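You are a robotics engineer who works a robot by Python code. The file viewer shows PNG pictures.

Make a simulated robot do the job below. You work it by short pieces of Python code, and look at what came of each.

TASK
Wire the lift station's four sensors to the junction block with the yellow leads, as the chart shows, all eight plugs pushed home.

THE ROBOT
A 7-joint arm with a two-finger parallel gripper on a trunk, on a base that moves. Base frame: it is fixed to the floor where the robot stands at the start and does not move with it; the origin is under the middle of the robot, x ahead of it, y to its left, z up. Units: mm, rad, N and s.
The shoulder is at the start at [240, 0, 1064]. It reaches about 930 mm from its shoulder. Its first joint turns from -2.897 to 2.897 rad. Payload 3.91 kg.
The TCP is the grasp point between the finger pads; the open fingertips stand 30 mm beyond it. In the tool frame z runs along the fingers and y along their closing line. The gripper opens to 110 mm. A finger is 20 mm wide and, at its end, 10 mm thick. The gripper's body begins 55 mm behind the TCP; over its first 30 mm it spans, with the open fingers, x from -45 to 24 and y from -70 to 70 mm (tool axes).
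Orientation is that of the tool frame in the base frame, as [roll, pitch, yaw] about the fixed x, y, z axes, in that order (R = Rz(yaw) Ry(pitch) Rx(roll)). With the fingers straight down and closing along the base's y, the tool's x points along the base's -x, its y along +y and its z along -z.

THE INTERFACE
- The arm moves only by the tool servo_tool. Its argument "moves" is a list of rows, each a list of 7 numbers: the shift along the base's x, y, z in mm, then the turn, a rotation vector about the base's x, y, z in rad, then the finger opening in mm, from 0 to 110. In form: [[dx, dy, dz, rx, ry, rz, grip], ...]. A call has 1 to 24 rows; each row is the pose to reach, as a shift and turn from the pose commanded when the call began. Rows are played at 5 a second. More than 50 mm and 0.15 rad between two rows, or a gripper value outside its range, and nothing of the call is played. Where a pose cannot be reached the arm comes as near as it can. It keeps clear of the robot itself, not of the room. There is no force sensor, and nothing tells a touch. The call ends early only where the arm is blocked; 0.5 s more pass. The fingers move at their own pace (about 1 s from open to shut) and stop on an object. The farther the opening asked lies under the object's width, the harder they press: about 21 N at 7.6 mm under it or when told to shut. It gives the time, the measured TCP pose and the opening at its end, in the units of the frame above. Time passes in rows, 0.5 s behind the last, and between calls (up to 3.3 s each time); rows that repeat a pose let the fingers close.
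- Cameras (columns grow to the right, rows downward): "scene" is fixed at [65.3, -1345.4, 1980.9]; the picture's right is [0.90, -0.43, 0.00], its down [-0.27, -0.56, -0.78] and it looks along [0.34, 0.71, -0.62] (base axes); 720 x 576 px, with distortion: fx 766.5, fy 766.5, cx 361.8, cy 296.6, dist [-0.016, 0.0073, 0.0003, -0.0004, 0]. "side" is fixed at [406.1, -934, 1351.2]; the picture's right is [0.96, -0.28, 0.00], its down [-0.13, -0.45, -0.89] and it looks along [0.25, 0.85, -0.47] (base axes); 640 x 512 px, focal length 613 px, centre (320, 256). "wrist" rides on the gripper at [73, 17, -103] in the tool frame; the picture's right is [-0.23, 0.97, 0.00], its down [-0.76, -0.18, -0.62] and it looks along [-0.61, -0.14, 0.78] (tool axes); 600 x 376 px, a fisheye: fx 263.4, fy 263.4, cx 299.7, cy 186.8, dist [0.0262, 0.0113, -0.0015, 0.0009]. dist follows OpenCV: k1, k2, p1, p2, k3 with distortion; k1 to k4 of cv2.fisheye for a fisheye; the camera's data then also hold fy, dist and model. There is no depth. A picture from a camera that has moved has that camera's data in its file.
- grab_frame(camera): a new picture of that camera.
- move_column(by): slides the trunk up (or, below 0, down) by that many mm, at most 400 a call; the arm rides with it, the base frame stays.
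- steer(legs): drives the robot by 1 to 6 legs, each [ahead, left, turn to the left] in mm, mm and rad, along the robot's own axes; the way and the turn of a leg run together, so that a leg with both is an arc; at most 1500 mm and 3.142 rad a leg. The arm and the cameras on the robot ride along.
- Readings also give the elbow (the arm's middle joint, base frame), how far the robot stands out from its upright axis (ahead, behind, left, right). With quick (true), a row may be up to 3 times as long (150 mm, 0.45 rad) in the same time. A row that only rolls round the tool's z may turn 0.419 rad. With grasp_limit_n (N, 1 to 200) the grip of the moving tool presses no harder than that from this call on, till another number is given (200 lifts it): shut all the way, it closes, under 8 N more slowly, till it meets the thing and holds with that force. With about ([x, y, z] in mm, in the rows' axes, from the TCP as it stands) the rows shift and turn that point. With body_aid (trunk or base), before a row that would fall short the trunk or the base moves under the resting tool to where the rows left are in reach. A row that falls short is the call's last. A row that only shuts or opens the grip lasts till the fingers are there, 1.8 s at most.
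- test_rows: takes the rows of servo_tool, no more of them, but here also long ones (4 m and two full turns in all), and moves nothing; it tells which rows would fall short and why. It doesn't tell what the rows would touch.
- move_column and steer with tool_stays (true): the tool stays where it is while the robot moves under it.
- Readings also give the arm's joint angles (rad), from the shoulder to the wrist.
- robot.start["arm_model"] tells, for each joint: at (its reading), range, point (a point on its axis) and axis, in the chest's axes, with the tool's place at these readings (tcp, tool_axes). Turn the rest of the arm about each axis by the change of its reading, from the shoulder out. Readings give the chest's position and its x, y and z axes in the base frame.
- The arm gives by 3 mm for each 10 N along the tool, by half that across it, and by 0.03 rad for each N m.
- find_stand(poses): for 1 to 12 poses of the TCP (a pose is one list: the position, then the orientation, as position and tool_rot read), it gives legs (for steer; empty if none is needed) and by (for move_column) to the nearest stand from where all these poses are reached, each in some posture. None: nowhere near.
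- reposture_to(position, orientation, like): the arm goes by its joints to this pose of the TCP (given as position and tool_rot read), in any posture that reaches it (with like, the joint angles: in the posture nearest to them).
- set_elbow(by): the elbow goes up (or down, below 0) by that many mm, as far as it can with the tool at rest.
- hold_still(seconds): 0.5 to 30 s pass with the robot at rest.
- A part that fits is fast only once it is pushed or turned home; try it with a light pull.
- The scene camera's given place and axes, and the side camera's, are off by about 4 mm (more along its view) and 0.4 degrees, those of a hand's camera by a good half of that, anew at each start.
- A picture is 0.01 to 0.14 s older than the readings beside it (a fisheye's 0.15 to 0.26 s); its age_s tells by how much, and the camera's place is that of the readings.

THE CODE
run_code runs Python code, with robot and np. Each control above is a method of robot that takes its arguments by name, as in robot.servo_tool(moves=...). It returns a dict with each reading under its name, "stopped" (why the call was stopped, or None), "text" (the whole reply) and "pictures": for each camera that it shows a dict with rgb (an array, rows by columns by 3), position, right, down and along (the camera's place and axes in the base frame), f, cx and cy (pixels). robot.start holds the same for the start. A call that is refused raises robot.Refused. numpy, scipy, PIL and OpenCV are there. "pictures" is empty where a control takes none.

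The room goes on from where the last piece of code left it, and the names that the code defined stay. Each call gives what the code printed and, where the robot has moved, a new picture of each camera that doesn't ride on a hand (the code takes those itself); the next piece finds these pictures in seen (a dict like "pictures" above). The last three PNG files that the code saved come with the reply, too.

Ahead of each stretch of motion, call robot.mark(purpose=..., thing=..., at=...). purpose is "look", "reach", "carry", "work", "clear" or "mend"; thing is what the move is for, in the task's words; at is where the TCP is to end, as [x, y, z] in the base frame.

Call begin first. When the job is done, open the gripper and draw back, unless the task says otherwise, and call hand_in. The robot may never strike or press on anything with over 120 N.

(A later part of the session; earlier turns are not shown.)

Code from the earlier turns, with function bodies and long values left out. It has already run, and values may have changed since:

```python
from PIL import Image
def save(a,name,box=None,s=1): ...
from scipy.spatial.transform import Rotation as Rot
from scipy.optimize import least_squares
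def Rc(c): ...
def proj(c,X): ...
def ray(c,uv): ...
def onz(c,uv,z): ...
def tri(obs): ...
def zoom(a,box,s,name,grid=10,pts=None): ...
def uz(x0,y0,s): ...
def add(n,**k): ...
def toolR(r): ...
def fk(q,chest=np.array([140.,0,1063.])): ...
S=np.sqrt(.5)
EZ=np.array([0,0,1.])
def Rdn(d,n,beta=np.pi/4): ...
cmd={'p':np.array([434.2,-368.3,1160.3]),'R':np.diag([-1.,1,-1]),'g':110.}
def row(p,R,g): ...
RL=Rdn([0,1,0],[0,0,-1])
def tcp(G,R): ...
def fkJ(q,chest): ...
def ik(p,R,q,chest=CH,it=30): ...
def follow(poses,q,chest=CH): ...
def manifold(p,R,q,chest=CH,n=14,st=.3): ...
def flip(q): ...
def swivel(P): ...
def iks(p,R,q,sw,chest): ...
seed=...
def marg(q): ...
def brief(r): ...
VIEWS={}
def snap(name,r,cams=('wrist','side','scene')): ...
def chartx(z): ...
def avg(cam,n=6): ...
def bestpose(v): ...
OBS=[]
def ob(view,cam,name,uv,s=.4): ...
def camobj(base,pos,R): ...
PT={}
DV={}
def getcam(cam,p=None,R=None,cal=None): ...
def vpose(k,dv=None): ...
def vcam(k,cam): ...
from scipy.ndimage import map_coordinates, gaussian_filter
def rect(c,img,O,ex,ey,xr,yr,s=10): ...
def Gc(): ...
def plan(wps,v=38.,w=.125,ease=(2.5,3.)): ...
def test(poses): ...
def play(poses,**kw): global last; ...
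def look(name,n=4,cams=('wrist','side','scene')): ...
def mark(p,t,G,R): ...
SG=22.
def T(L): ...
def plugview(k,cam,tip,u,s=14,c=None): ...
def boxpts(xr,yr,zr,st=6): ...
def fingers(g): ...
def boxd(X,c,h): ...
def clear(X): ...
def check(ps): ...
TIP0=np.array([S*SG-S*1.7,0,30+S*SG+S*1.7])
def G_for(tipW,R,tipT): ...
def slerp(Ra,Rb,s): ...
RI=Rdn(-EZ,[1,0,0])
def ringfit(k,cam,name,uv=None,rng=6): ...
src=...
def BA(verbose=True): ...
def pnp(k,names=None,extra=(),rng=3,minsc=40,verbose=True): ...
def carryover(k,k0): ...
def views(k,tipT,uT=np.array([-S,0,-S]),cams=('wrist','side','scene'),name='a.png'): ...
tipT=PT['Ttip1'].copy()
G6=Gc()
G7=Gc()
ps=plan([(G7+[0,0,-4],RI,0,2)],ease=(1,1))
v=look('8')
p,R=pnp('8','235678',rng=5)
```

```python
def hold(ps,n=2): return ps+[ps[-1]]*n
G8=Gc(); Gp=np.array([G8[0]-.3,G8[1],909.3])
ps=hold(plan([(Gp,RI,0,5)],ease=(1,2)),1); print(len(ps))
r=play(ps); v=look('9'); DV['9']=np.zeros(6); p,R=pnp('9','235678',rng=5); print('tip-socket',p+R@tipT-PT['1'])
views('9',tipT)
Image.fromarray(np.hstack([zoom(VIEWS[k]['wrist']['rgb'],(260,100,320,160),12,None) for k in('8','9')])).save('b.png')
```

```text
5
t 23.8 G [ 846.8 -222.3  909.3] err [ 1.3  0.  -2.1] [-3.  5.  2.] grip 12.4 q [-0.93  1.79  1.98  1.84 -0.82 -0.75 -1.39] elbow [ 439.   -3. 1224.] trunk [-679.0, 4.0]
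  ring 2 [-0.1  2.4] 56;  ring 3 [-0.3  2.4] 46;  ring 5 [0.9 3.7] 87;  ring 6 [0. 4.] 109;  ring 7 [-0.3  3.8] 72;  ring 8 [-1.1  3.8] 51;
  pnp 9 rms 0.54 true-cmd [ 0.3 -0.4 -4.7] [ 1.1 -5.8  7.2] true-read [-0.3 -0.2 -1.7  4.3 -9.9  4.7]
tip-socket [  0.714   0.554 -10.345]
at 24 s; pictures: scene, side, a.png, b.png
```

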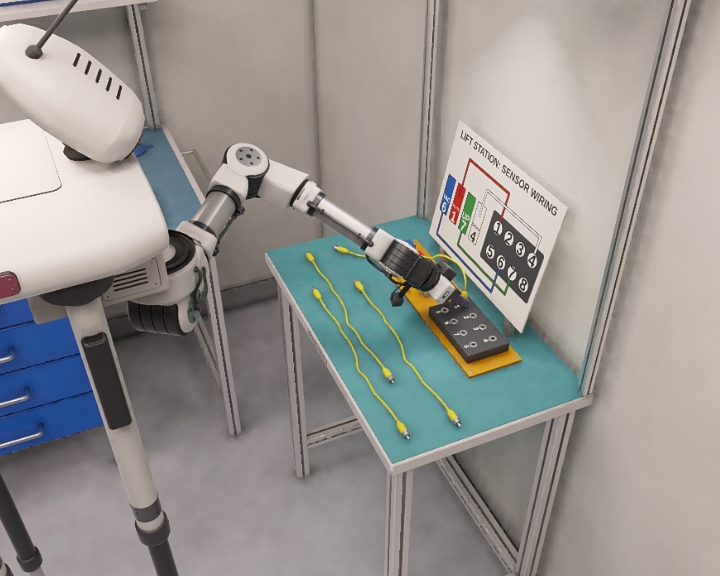

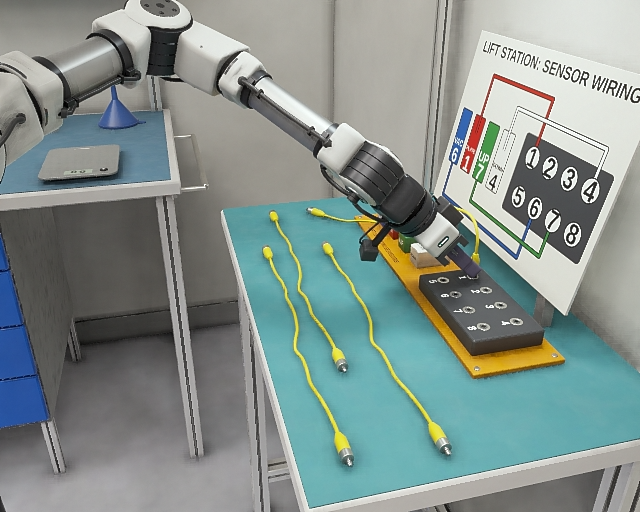

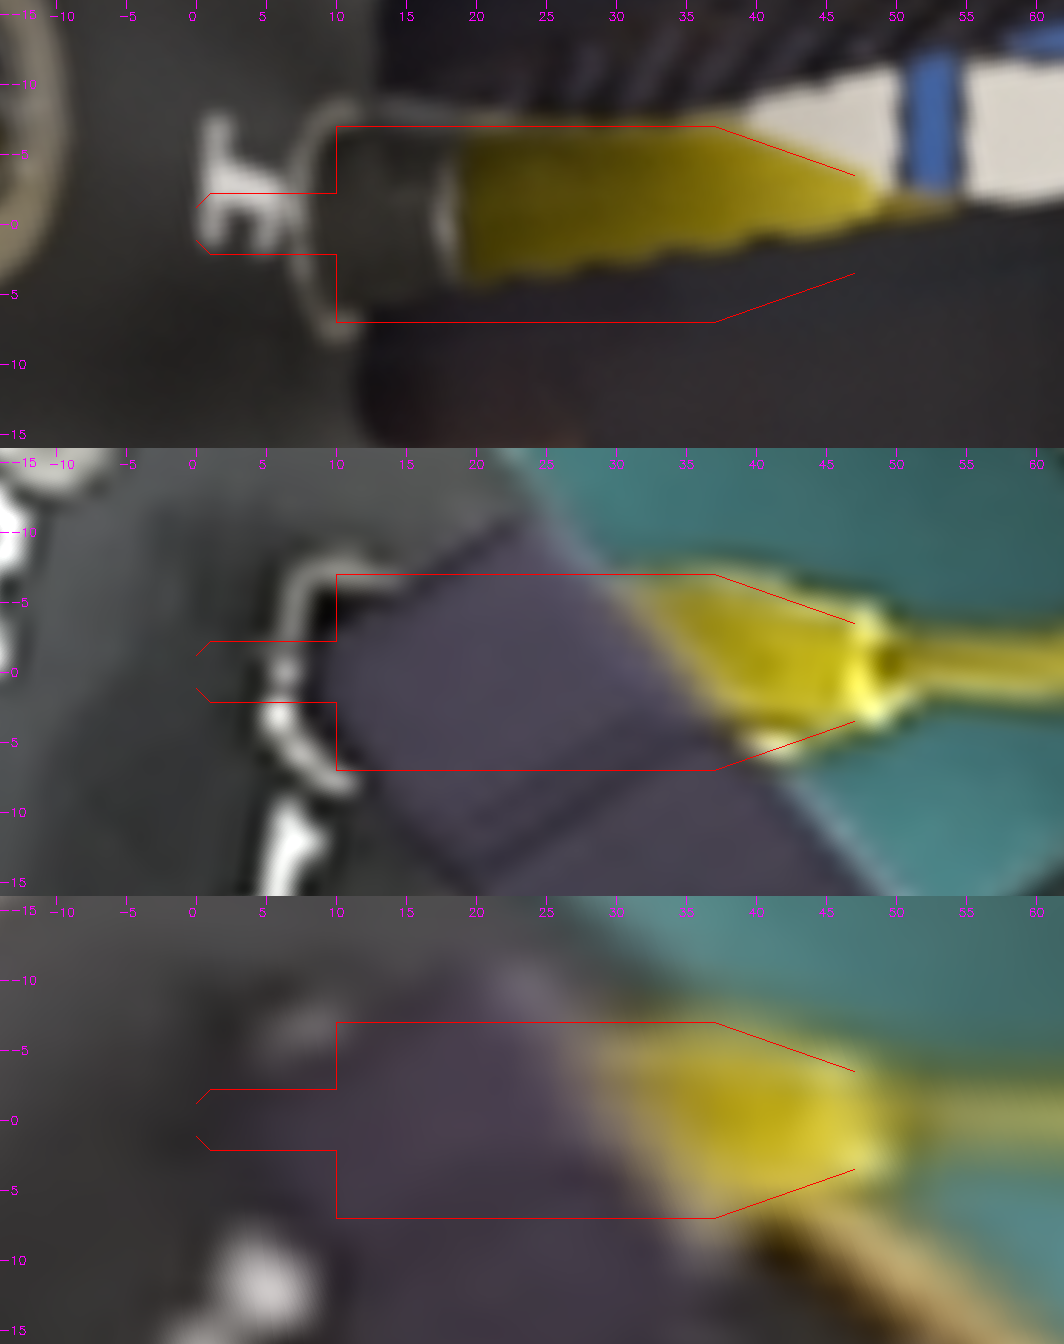

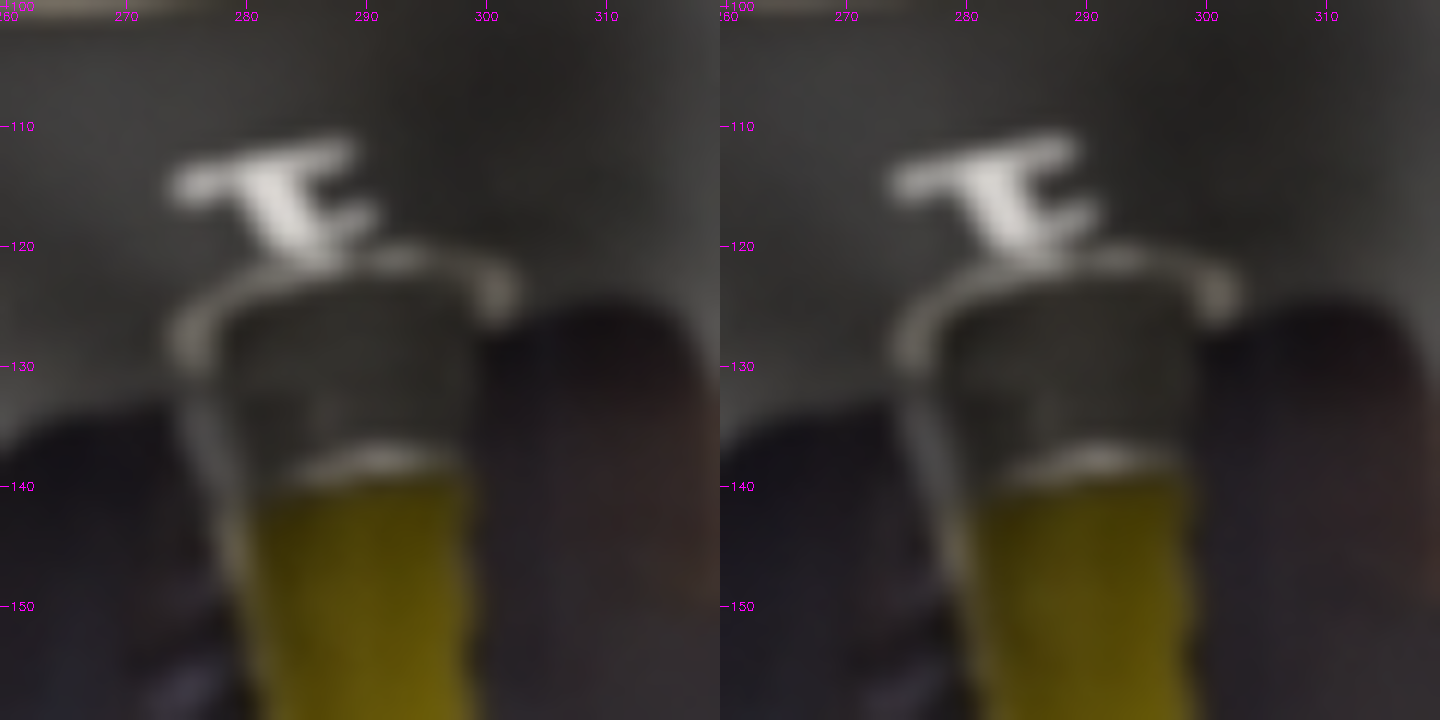

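```python
for k in ('8','9'):
    for n in '235678':
        uv,d_,sc=ringfit(k,'wrist',n,rng=2)
        if sc>40: ob(k,'wrist',n,uv,.2)
LAG={'5','3','6','7'}
src=src.replace("out+=[d/np.r_[[1.2]*3,[.004]*3] for d in dv.values()]","out+=[d/(np.r_[[3.]*3,[.008]*3] if k in LAG else np.r_[[.7]*3,[.003]*3]) for k,d in dv.items()]")
exec(src)
# in the lagging views the fixed cameras saw the arm later than the wrist camera did
VIEWS['3s']=VIEWS['3']; OBS[:]=[(('3s',)+o[1:]) if o[0]=='3' and o[1]!='wrist' else o for o in OBS if not(o[0]=='5' and o[1]=='side')]
LAG.add('9')
BA()
v=VIEWS['9']
b1=zoom(v['side']['rgb'],(295,190,385,240),14,None); b2=zoom(v['scene']['rgb'],(320,225,390,270),18,None)
Image.fromarray(np.vstack([b1,b2])).save('a.png')
```

```text
cost 42.472725706941226 491
wrist [-1.838  4.148  1.275  1.901 -4.191 -0.395] +- [0.33  0.17  0.605 1.731 1.323 1.317]
side [-0.872  1.571 -0.604  0.371 -1.88  -0.344] +- [1.388 1.27  1.357 1.192 1.646 1.566]
scene [-0.758 -2.219  0.581 -1.926  1.684 -2.981] +- [2.639 2.429 2.777 1.47  1.596 1.795]
fin [ 9.846  0.884 29.632] +- [0.19  0.17  0.555]
view 0 [ 0.083 -0.301  0.021 -1.722 -1.086 -3.055]
view 1 [ 0.073  0.099  0.017 -0.078 -0.438 -1.579]
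view 2 [0.08  0.388 0.1   0.892 0.757 0.141]
view 3 [ 0.073  0.488  2.711  0.235  4.504 -0.451]
view 3s [-0.04   0.052 -0.326 -0.401 -0.236  0.332]
view 4 [-0.073 -0.354  0.272  0.237  2.253 -0.148]
view 5 [-0.06  -0.215  4.089 -3.882  6.966  7.208]
view 8 [-0.082  0.122 -0.377  1.577  0.909  2.338]
view 9 [ 0.153 -0.104 -0.771  2.553 -7.598  2.442]
1 [ 850.4 -223.   893.1] [0.6 0.5 0.6]
2 [ 849.1 -265.   893.1] [0.5 0.5 0.6]
3 [ 847.7 -307.   893.1] [0.5 0.5 0.6]
4 [ 846.4 -349.1  893.1] [0.5 0.5 0.6]
5 [ 802.3 -221.5  893.1] [0.5 0.5 0.6]
6 [ 801.  -263.5  893.1] [0.5 0.5 0.6]
7 [ 799.7 -305.5  893. ] [0.5 0.5 0.6]
8 [ 798.4 -347.5  893.1] [0.5 0.5 0.6]
CR_tip [ 666.8 -515.4  868.1] [0.9 0.9 1. ]
DR_tip [ 716.9 -360.8  868.2] [0.6 0.6 0.9]
Ttip1 [14.3  0.2 47.2] [0.5 0.2 1. ]
blue [843.2  43.4 899.2] [1.  1.4 0.8]
green [839.8 -67.  899.2] [0.9 0.9 0.8]
red [841.4 -11.8 899.2] [0.9 1.2 0.8]
s3 [ 765.9 -395.8  867.7] [0.5 0.5 0.7]
white [ 838.  -122.1  899.2] [0.8 0.8 0.8]
  big ('3', 'wrist', 'Fml', array([ 0.307, -1.946]), 0.7)
at 24 s; pictures: a.png
```

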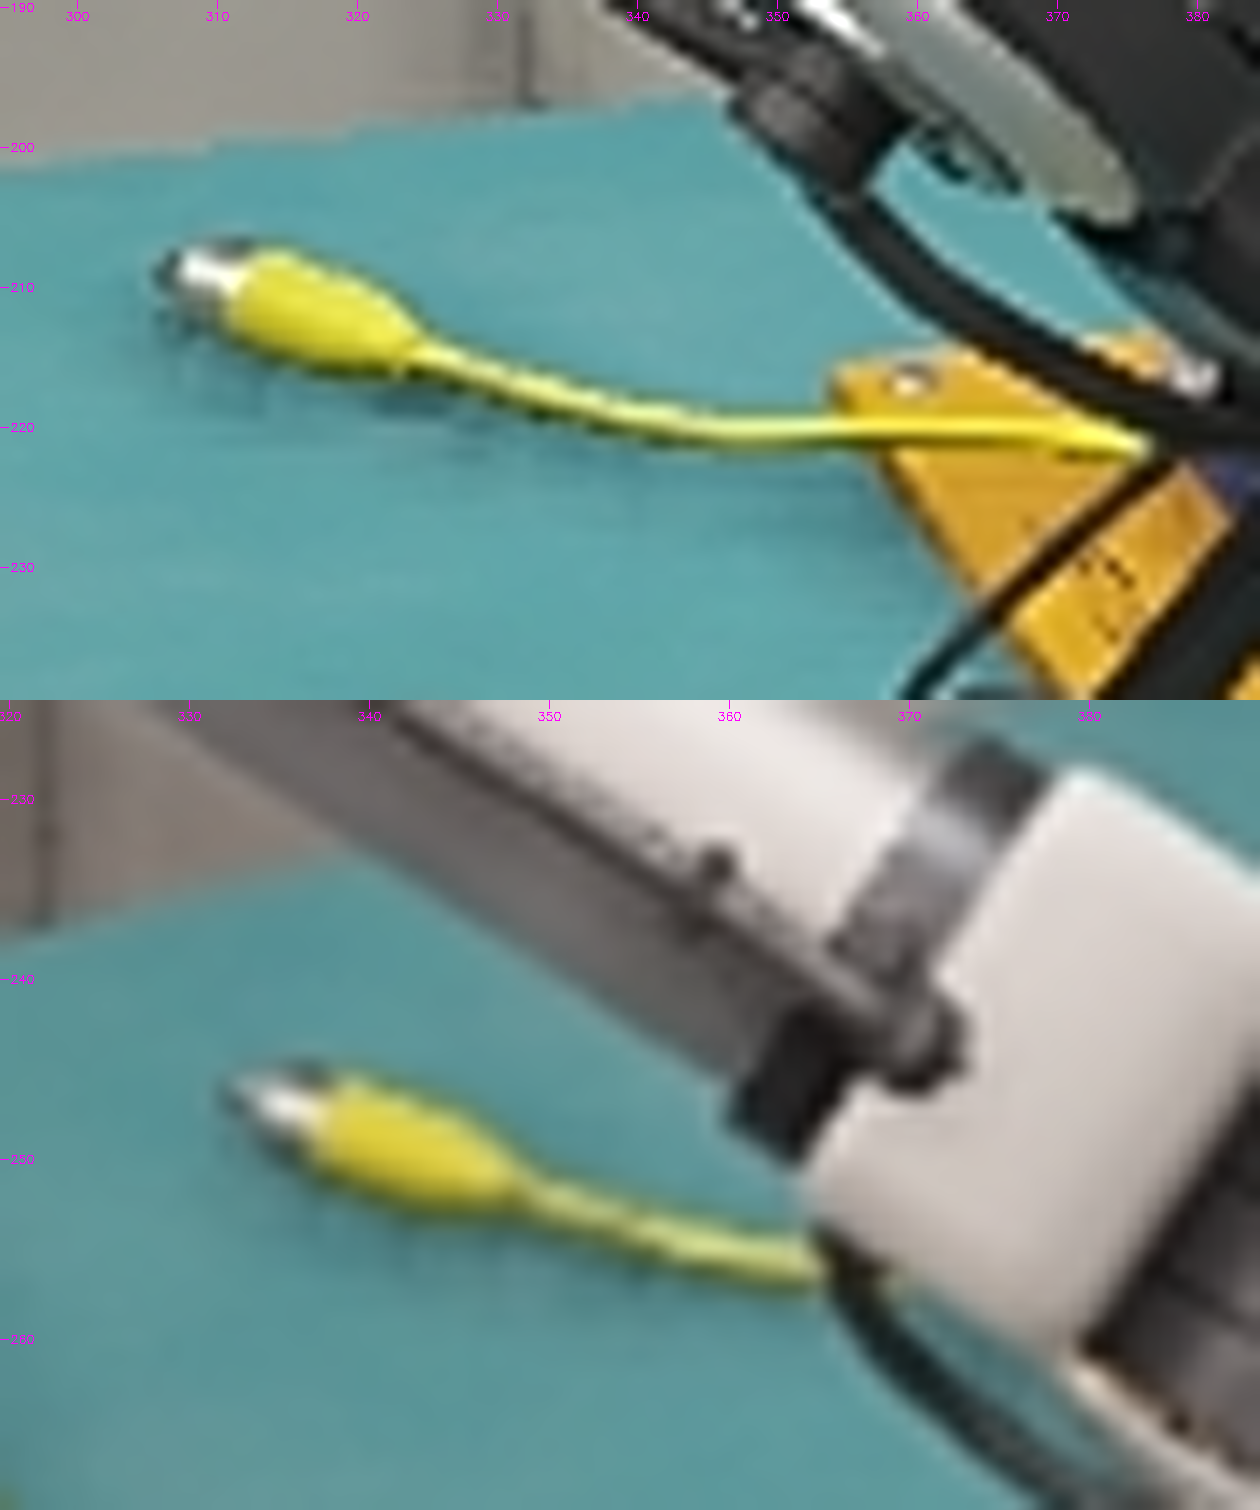

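```python
SIDE=lambda:getcam('side'); SCENE=lambda:getcam('scene')
q=uz(295,190,14); q2=uz(320,225,18)
for nm,a_,b_ in(('tip',(157,272),(224,392)),('tail',(420,352),(530,485))):
    print(nm,tri([(SIDE(),q(*a_)),(SCENE(),q2(*b_))]),onz(SIDE(),q(*a_),868),onz(SCENE(),q2(*b_),868))
tipL=(onz(SIDE(),q(157,272),868)+onz(SCENE(),q2(224,392),868))/2; tailL=(onz(SIDE(),q(420,352),868)+onz(SCENE(),q2(530,485),868))/2
d=tipL-tailL; print(np.linalg.norm(d)); d/=np.linalg.norm(d); print(d,np.degrees(np.arctan2(d[1],d[0])))
Rg=Rdn(d,-EZ); Gg=tailL+d*25; Gg[2]=869.5
ch=np.array(last['chest position'])
for sw in (.6,.8,1.,1.2,1.4):
    qq,e=iks(tcp(Gg,Rg),Rg,flip(seed[id(RL)]),sw,ch); print(sw,np.round(qq,2),np.round(fkJ(qq,ch)[3][3]),marg(qq))
print(swivel(fkJ(np.array(last['joint angles']),ch)[3]))
STAND=['1']
def yawR(psi,tilt): # psi: heading of the camera side (tool x); tilt>0 tips the fingers toward the camera side
    h=np.array([np.cos(psi),np.sin(psi),0]); z=np.sin(tilt)*h-np.cos(tilt)*EZ; x=np.cos(tilt)*h+np.sin(tilt)*EZ
    return np.stack([x,np.cross(z,x),z],1)
psi=np.arctan2(d[1],d[0]); print(np.abs(yawR(psi,np.pi/4)-Rg).max(),np.abs(yawR(np.pi,-np.pi/4)-RI).max())
G9=Gc()
W=[(G9+[-30,0,22],RI,30,16),((755,-170,975),yawR(np.pi-.15,-.45),32),((715,0,975),yawR((np.pi+psi)/2-.1,.15),32),(Gg+[0,0,50]-d*10,Rg,32),(Gg+[0,0,25]-d*5,Rg,32,14)]
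ps=plan(W); print(len(ps)); check(ps); print(test(ps))
check([(tcp(Gg,Rg),Rg,32)])
```

```text
tip (array([692.468, 157.718, 863.916]), [array([ 0.07, -0.04]), array([-0.05,  0.04])]) [689.87  148.407 868.   ] [690.361 152.314 868.   ]
tail (array([718.463, 111.129, 868.537]), [array([ 0.45, -0.25]), array([-0.33,  0.22])]) [717.637 111.395 868.   ] [719.926 112.351 868.   ]
47.98992073068476
[-0.597  0.802  0.   ] 126.6792021612536
0.6 [-0.69  1.78  2.54  0.95 -1.77 -1.49  0.81] [ 490.  -58. 1207.] (np.float64(0.026768450938338795), np.int64(3))
0.8 [-0.76  1.72  2.35  0.95 -1.59 -1.59  0.8 ] [ 478.  -40. 1190.] (np.float64(0.2172824162885516), np.int64(3))
1.0 [-0.82  1.65  2.16  0.95 -1.41 -1.68  0.81] [ 468.  -27. 1170.] (np.float64(0.33013738112521995), np.int64(6))
1.2 [-0.86  1.57  1.98  0.95 -1.23 -1.77  0.83] [ 459.  -17. 1146.] (np.float64(0.24120160667446067), np.int64(6))
1.4 [-0.89  1.48  1.81  0.95 -1.04 -1.85  0.87] [ 452.  -13. 1121.] (np.float64(0.157858004066326), np.int64(6))
1.1429487992712934
1.1102230246251565e-16 1.2246467991473532e-16
21
   fing {'table': 26.9, 'block': 11.5, 'sens': 57.6, 'chart': 50.8, 'plugs': 7.3}
   body {'table': 62.3, 'block': 62.0, 'sens': 31.7, 'chart': 61.2, 'plugs': 71.0}
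   cam {'table': 56.1, 'block': 79.1, 'sens': 103.8, 'chart': 152.3, 'plugs': 126.2}
every row is in reach
   fing {'table': 1.9, 'block': 262.2, 'sens': 56.3, 'chart': 140.4, 'plugs': 301.7}
   body {'table': 37.3, 'block': 184.4, 'sens': 17.6, 'chart': 59.1, 'plugs': 180.0}
   cam {'table': 134.2, 'block': 304.3, 'sens': 125.0, 'chart': 150.3, 'plugs': 321.1}
at 24 s; pictures: scene, side
```

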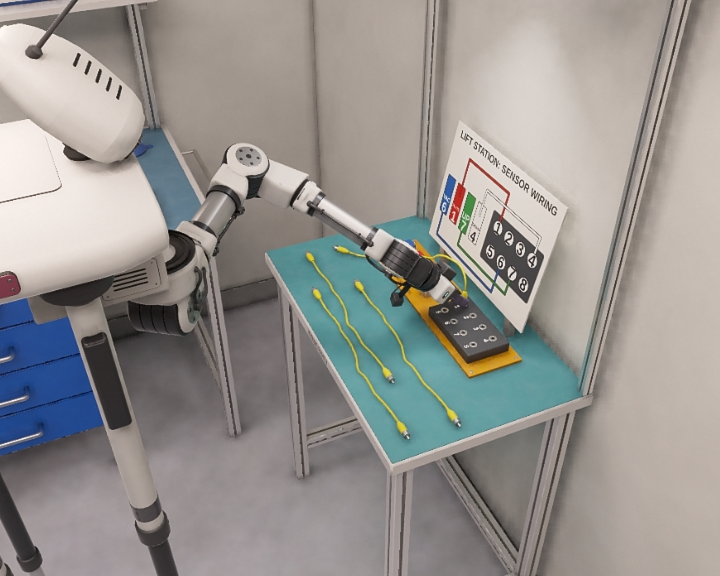

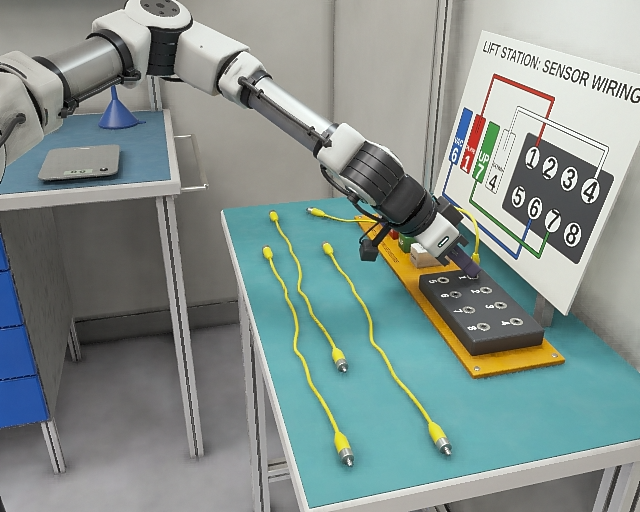

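```python
mark('clear','right plug of the first lead',G9+[-30,0,22],RI)
r=play([(cmd['p'],cmd['R'],30)])
mark('reach','left plug of the first yellow lead',Gg,Rg)
ps=hold(plan(W)); r=play(ps); v=look('10')
save(v['wrist']['rgb'],'b.png',s=2)
Image.fromarray(np.vstack([plugview('10',c,tailL+d*47,-d) for c in('wrist','side','scene')])).save('a.png')
```

```text
t 24.8 G [ 846.8 -222.3  909.3] err [ 0.3 -0.1 -0.6] [2. 0. 2.] grip 30.4 q [-0.93  1.79  1.98  1.84 -0.81 -0.75 -1.39] elbow [ 438.   -4. 1226.] trunk [-679.0, 4.0]
t 29.4 G [706.8 127.9 894.5] err [-0.9 -0.4 -1. ] [ 3.  2. -3.] grip 32.0 q [-0.8   1.71  2.22  0.98 -1.49 -1.67  0.81] elbow [ 471.  -32. 1196.] trunk [-679.0, 4.0]
at 29 s; pictures: scene, side, b.png, a.png
```

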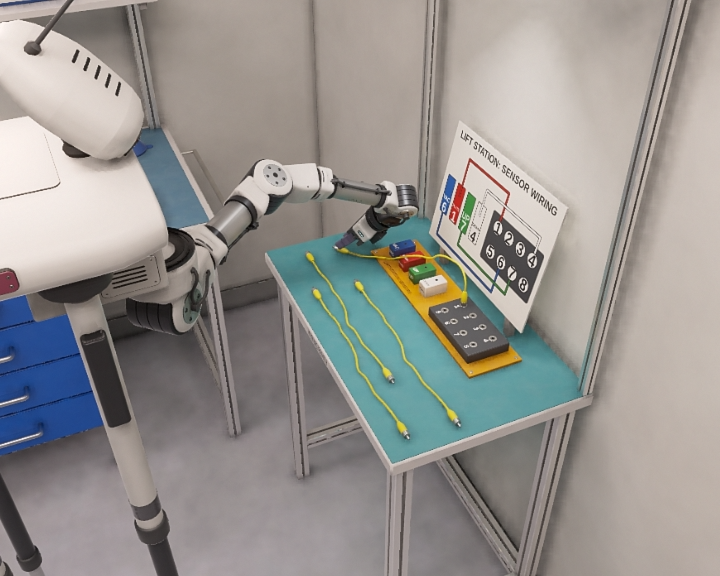

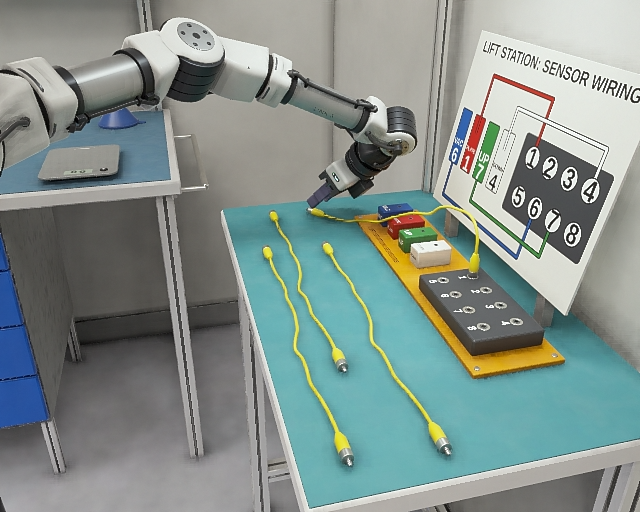

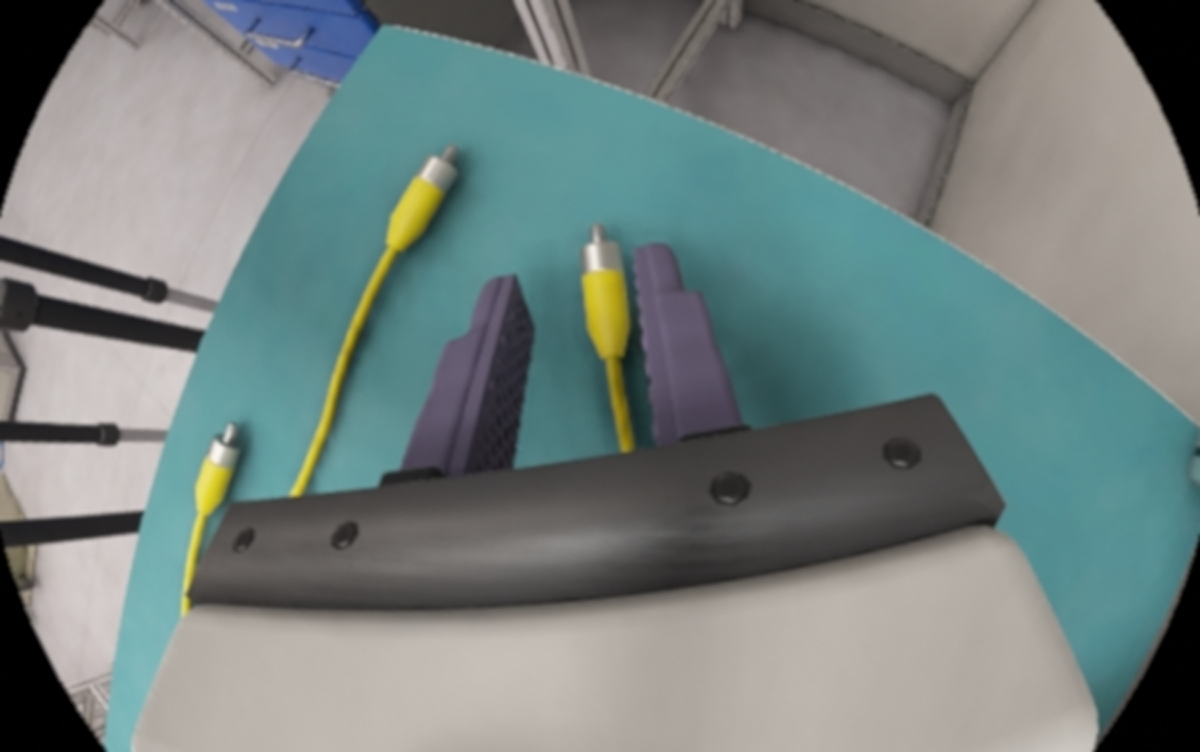

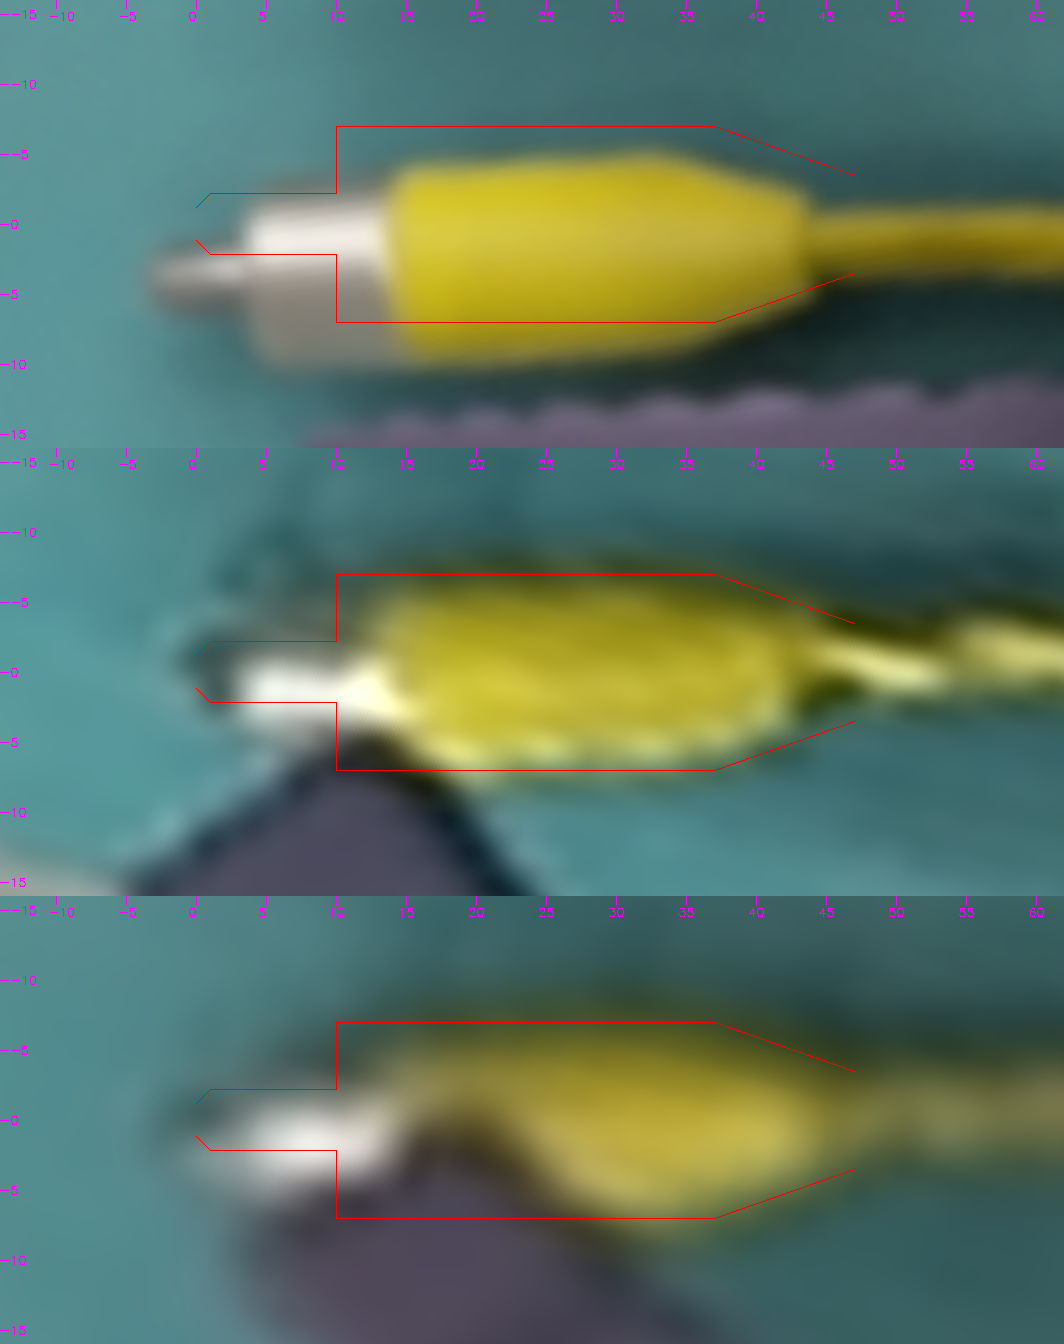

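```python
from scipy.optimize import minimize
def yel(img):
    f=img.astype(float); return np.clip((np.minimum(f[...,0],f[...,1])-f[...,2]),-60,255)
def rad(s): return np.interp(s,[0,19.4,19.5,37,47],[7,7,7,7,3.5])
def plugscore(c,Y,tip,u,dl):
    vdir=c['position']-(tip+u*28); vdir/=np.linalg.norm(vdir); e=np.cross(u,vdir); e/=np.linalg.norm(e); t=np.cross(e,u)
    s=np.arange(21,46,1.5); I=[];O=[]
    for sg in(-1,1):
        I.append(tip+np.outer(s,u)+np.outer(sg*(rad(s)-dl),e)); O.append(tip+np.outer(s,u)+np.outer(sg*(rad(s)+dl),e))
    an=np.linspace(-1,1,14); ring=7*(np.outer(np.cos(an),t)+np.outer(np.sin(an),e))
    I.append(tip+u*(19.5+dl*1.3)+ring); O.append(tip+u*(19.5-dl*1.3)+ring)
    ui=proj(c,np.vstack(I)); uo=proj(c,np.vstack(O))
    return (map_coordinates(Y,[ui[:,1],ui[:,0]],order=1,mode='nearest')-map_coordinates(Y,[uo[:,1],uo[:,0]],order=1,mode='nearest')).mean()
def fitplug(k,tip0,d0,cams=('wrist',),free=False,rng=6):
    v=VIEWS[k]; C=[(vcam(k,c),gaussian_filter(yel(v[c]['rgb']),.7),1. if c=='wrist' else .4) for c in cams]
    mid0=np.array(tip0)-np.array(d0)*30; a0=np.arctan2(d0[1],d0[0])
    def pose(x):
        pz,pp=(x[3],x[4]*.03) if len(x)>3 else (0,0); a=a0+x[2]*.03
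        dd=np.array([np.cos(a)*np.cos(pp),np.sin(a)*np.cos(pp),np.sin(pp)]); m=np.array([mid0[0]+x[0],mid0[1]+x[1],868+pz]); return m+dd*30,dd
    def f(x,dl=.9):
        tip,dd=pose(x); return -sum(w_*plugscore(c,Y,tip,-dd,dl) for c,Y,w_ in C)
    g=np.arange(-rng,rng+1,2.); x=min(([i,j,a] for i in g for j in g for a in(-6,-3,0,3,6)),key=lambda x:f(x,2.)); x=np.array(x,float)
    if free: x=np.r_[x,0,0]
    for dl in(1.6,.9): x=minimize(f,x,args=(dl,),method='Nelder-Mead',options={'xatol':.02,'fatol':.005,'initial_simplex':x+np.vstack([np.zeros(len(x)),np.eye(len(x))*.8])}).x
    tip,dd=pose(x); print('plug tip',np.round(tip,1),'heading',round(np.degrees(np.arctan2(dd[1],dd[0])),1),'pitch',round(np.degrees(np.arcsin(dd[2])),1),'score',round(-f(x)))
    return tip,dd
for k in '23': fitplug(k,PT['DR_tip'],[0,-1,0])
print(PT['DR_tip'])
tip,d1=fitplug('10',tailL+d*50,d); fitplug('10',tip,d1,('wrist','side'),True); fitplug('10',tip,d1,('wrist','side','scene'),True)
tB,dB=fitplug('10',PT['BL_tail']+[0,47,0],[0,1,0]); print(PT['BL_tail'],tB-47*dB)
print(VIEWS['10']['pb']-cmd['p'])
Image.fromarray(np.vstack([plugview('10',c,tip,-d1) for c in('wrist','side','scene')])).save('a.png')
```

```text
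plug tip [ 717.3 -360.6  868. ] heading -90.0 pitch 0.0 score 74
plug tip [ 717.5 -360.5  868. ] heading -90.2 pitch 0.0 score 105
[ 716.894 -360.786  868.192]
plug tip [692.1 154.7 868. ] heading 123.3 pitch 0.0 score 87
plug tip [691.9 155.1 868.8] heading 122.8 pitch 3.8 score 104
plug tip [691.8 155.1 868.3] heading 122.9 pitch 3.1 score 111
plug tip [624.6 163.9 868. ] heading 87.0 pitch 0.0 score 80
[620.69  113.488 868.096] [622.139 116.985 868.   ]
[-0.441 -0.636 -0.852]
at 29 s; pictures: a.png
```

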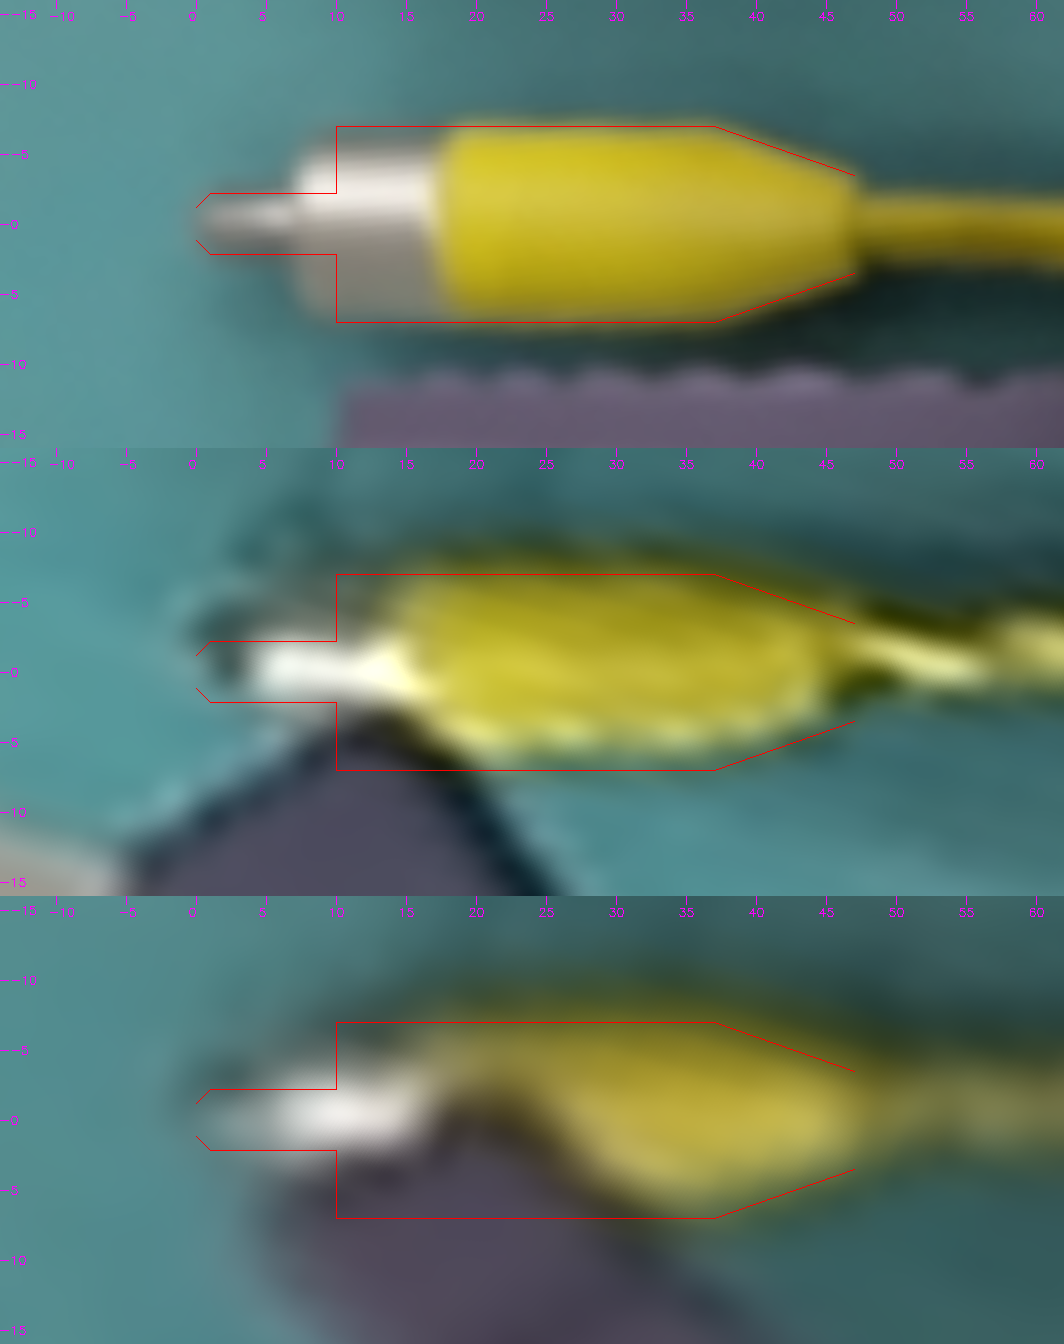

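```python
def grasp(tip,dd,z=869.8,name=None,go=32):
    Rg=Rdn([dd[0],dd[1],0],-EZ); Gg=np.array(tip)-np.array(dd)*SG; Gg[2]=z
    G0=Gc(); ps=plan([(Gg+(G0-Gg)*[.15,.15,.5],Rg,go,8),(Gg,Rg,go,7)],ease=(1.5,2.5)); ps+=[(ps[-1][0],Rg,go),(ps[-1][0],Rg,0)]
    check(ps); r=play(ps)
    if name: look(name)
    return r,Rg
def heading(R): return np.arctan2(R[1,0],R[0,0])
def mixR(Ra,s,st=None):
    pa=heading(Ra); pb=np.pi if pa>0 else -np.pi; st=s if st is None else st
    return yawR(pa+(pb-pa)*s,np.pi/4*(1-2*st))
def holefit(k,cam,name,uv=None,rng=4):
    c=vcam(k,cam); g=gaussian_filter(VIEWS[k][cam]['rgb'].astype(float).max(2),.5); X0=PT[name]
    uv0=proj(c,X0)[0]; ang=np.linspace(0,2*np.pi,36,endpoint=False); circ=np.stack([np.cos(ang),np.sin(ang),0*ang],1)
    U={r:proj(c,X0+r*circ) for r in(1.,2.,4.,5.)}
    def samp(r,d): uv=U[r]+d; return map_coordinates(g,[uv[:,1],uv[:,0]],order=1,mode='nearest').mean()
    f=lambda d:(samp(1.,d)+samp(2.,d)-samp(4.,d)-samp(5.,d))
    st=np.zeros(2) if uv is None else np.array(uv)-uv0
    best=min([st+np.array([i,j]) for i in range(-rng,rng+1) for j in range(-rng,rng+1)],key=f)
    s=minimize(f,best,method='Nelder-Mead',options={'xatol':.02,'fatol':.01,'initial_simplex':best+np.array([[0,0],[.4,0],[0,.4]])})
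    return uv0+s.x,s.x,-s.fun
r,Rg=grasp(tip,d1,name='11')
if 10.5<r['grip_width']<14:
    p,R=vpose('11'); print('tip in tool',R.T@(tip-p))
    Gh=G_for(PT['red']+[0,0,7],RI,TIP0); G0=Gc()
    ps=hold(plan([(G0+[4,-6,30],mixR(Rg,.03,.05),0,18),((775,60,965),mixR(Rg,.5,.55),0),(Gh+[-10,3,18],mixR(Rg,.97,.97),0),(Gh,RI,0,11)]))
    print(len(ps)); check(ps); t=test(ps); print(t)
    if 'every' in t:
        mark('carry','left plug of the first lead, to the red sensor',Gh+[0,0,-17],RI)
        r=play(ps); v=look('12'); save(v['wrist']['rgb'],'b.png',s=2.5); views('12',TIP0)
    zoom(VIEWS['11']['wrist']['rgb'],(200,80,400,240),6,'c.png',grid=10)
```

```text
fing {'table': 2.2, 'block': 263.5, 'sens': 57.9, 'chart': 142.3, 'plugs': 299.7}
   body {'table': 37.6, 'block': 184.1, 'sens': 18.7, 'chart': 63.4, 'plugs': 182.0}
   cam {'table': 134.5, 'block': 306.3, 'sens': 125.8, 'chart': 152.1, 'plugs': 323.8}
t 31.5 G [704.2 136.3 869.8] err [ 1.  -0.3 -0.8] [ 2.  3. -1.] grip 13.0 q [-0.83  1.68  2.2   1.01 -1.42 -1.63  0.83] elbow [ 466.  -26. 1180.] trunk [-679.0, 4.0]
tip in tool [15.089  0.725 46.009]
22
   fing {'table': 8.3, 'block': 168.0, 'sens': 21.9, 'chart': 64.4, 'plugs': 182.3}
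   body {'table': 44.9, 'block': 138.8, 'sens': 24.1, 'chart': 70.2, 'plugs': 159.1}
   cam {'table': 72.6, 'block': 208.4, 'sens': 111.0, 'chart': 154.2, 'plugs': 245.5}
every row is in reach
t 36.1 G [839.7 -11.8 928.2] err [ 0.7 -0.1 -0.4] [-0. -2.  1.] grip 0.0 q [-1.3   1.58  1.77  1.63 -1.18 -0.65 -0.55] elbow [ 330.   68. 1164.] trunk [-679.0, 4.0]
at 36 s; pictures: scene, side, b.png, a.png, c.png
```

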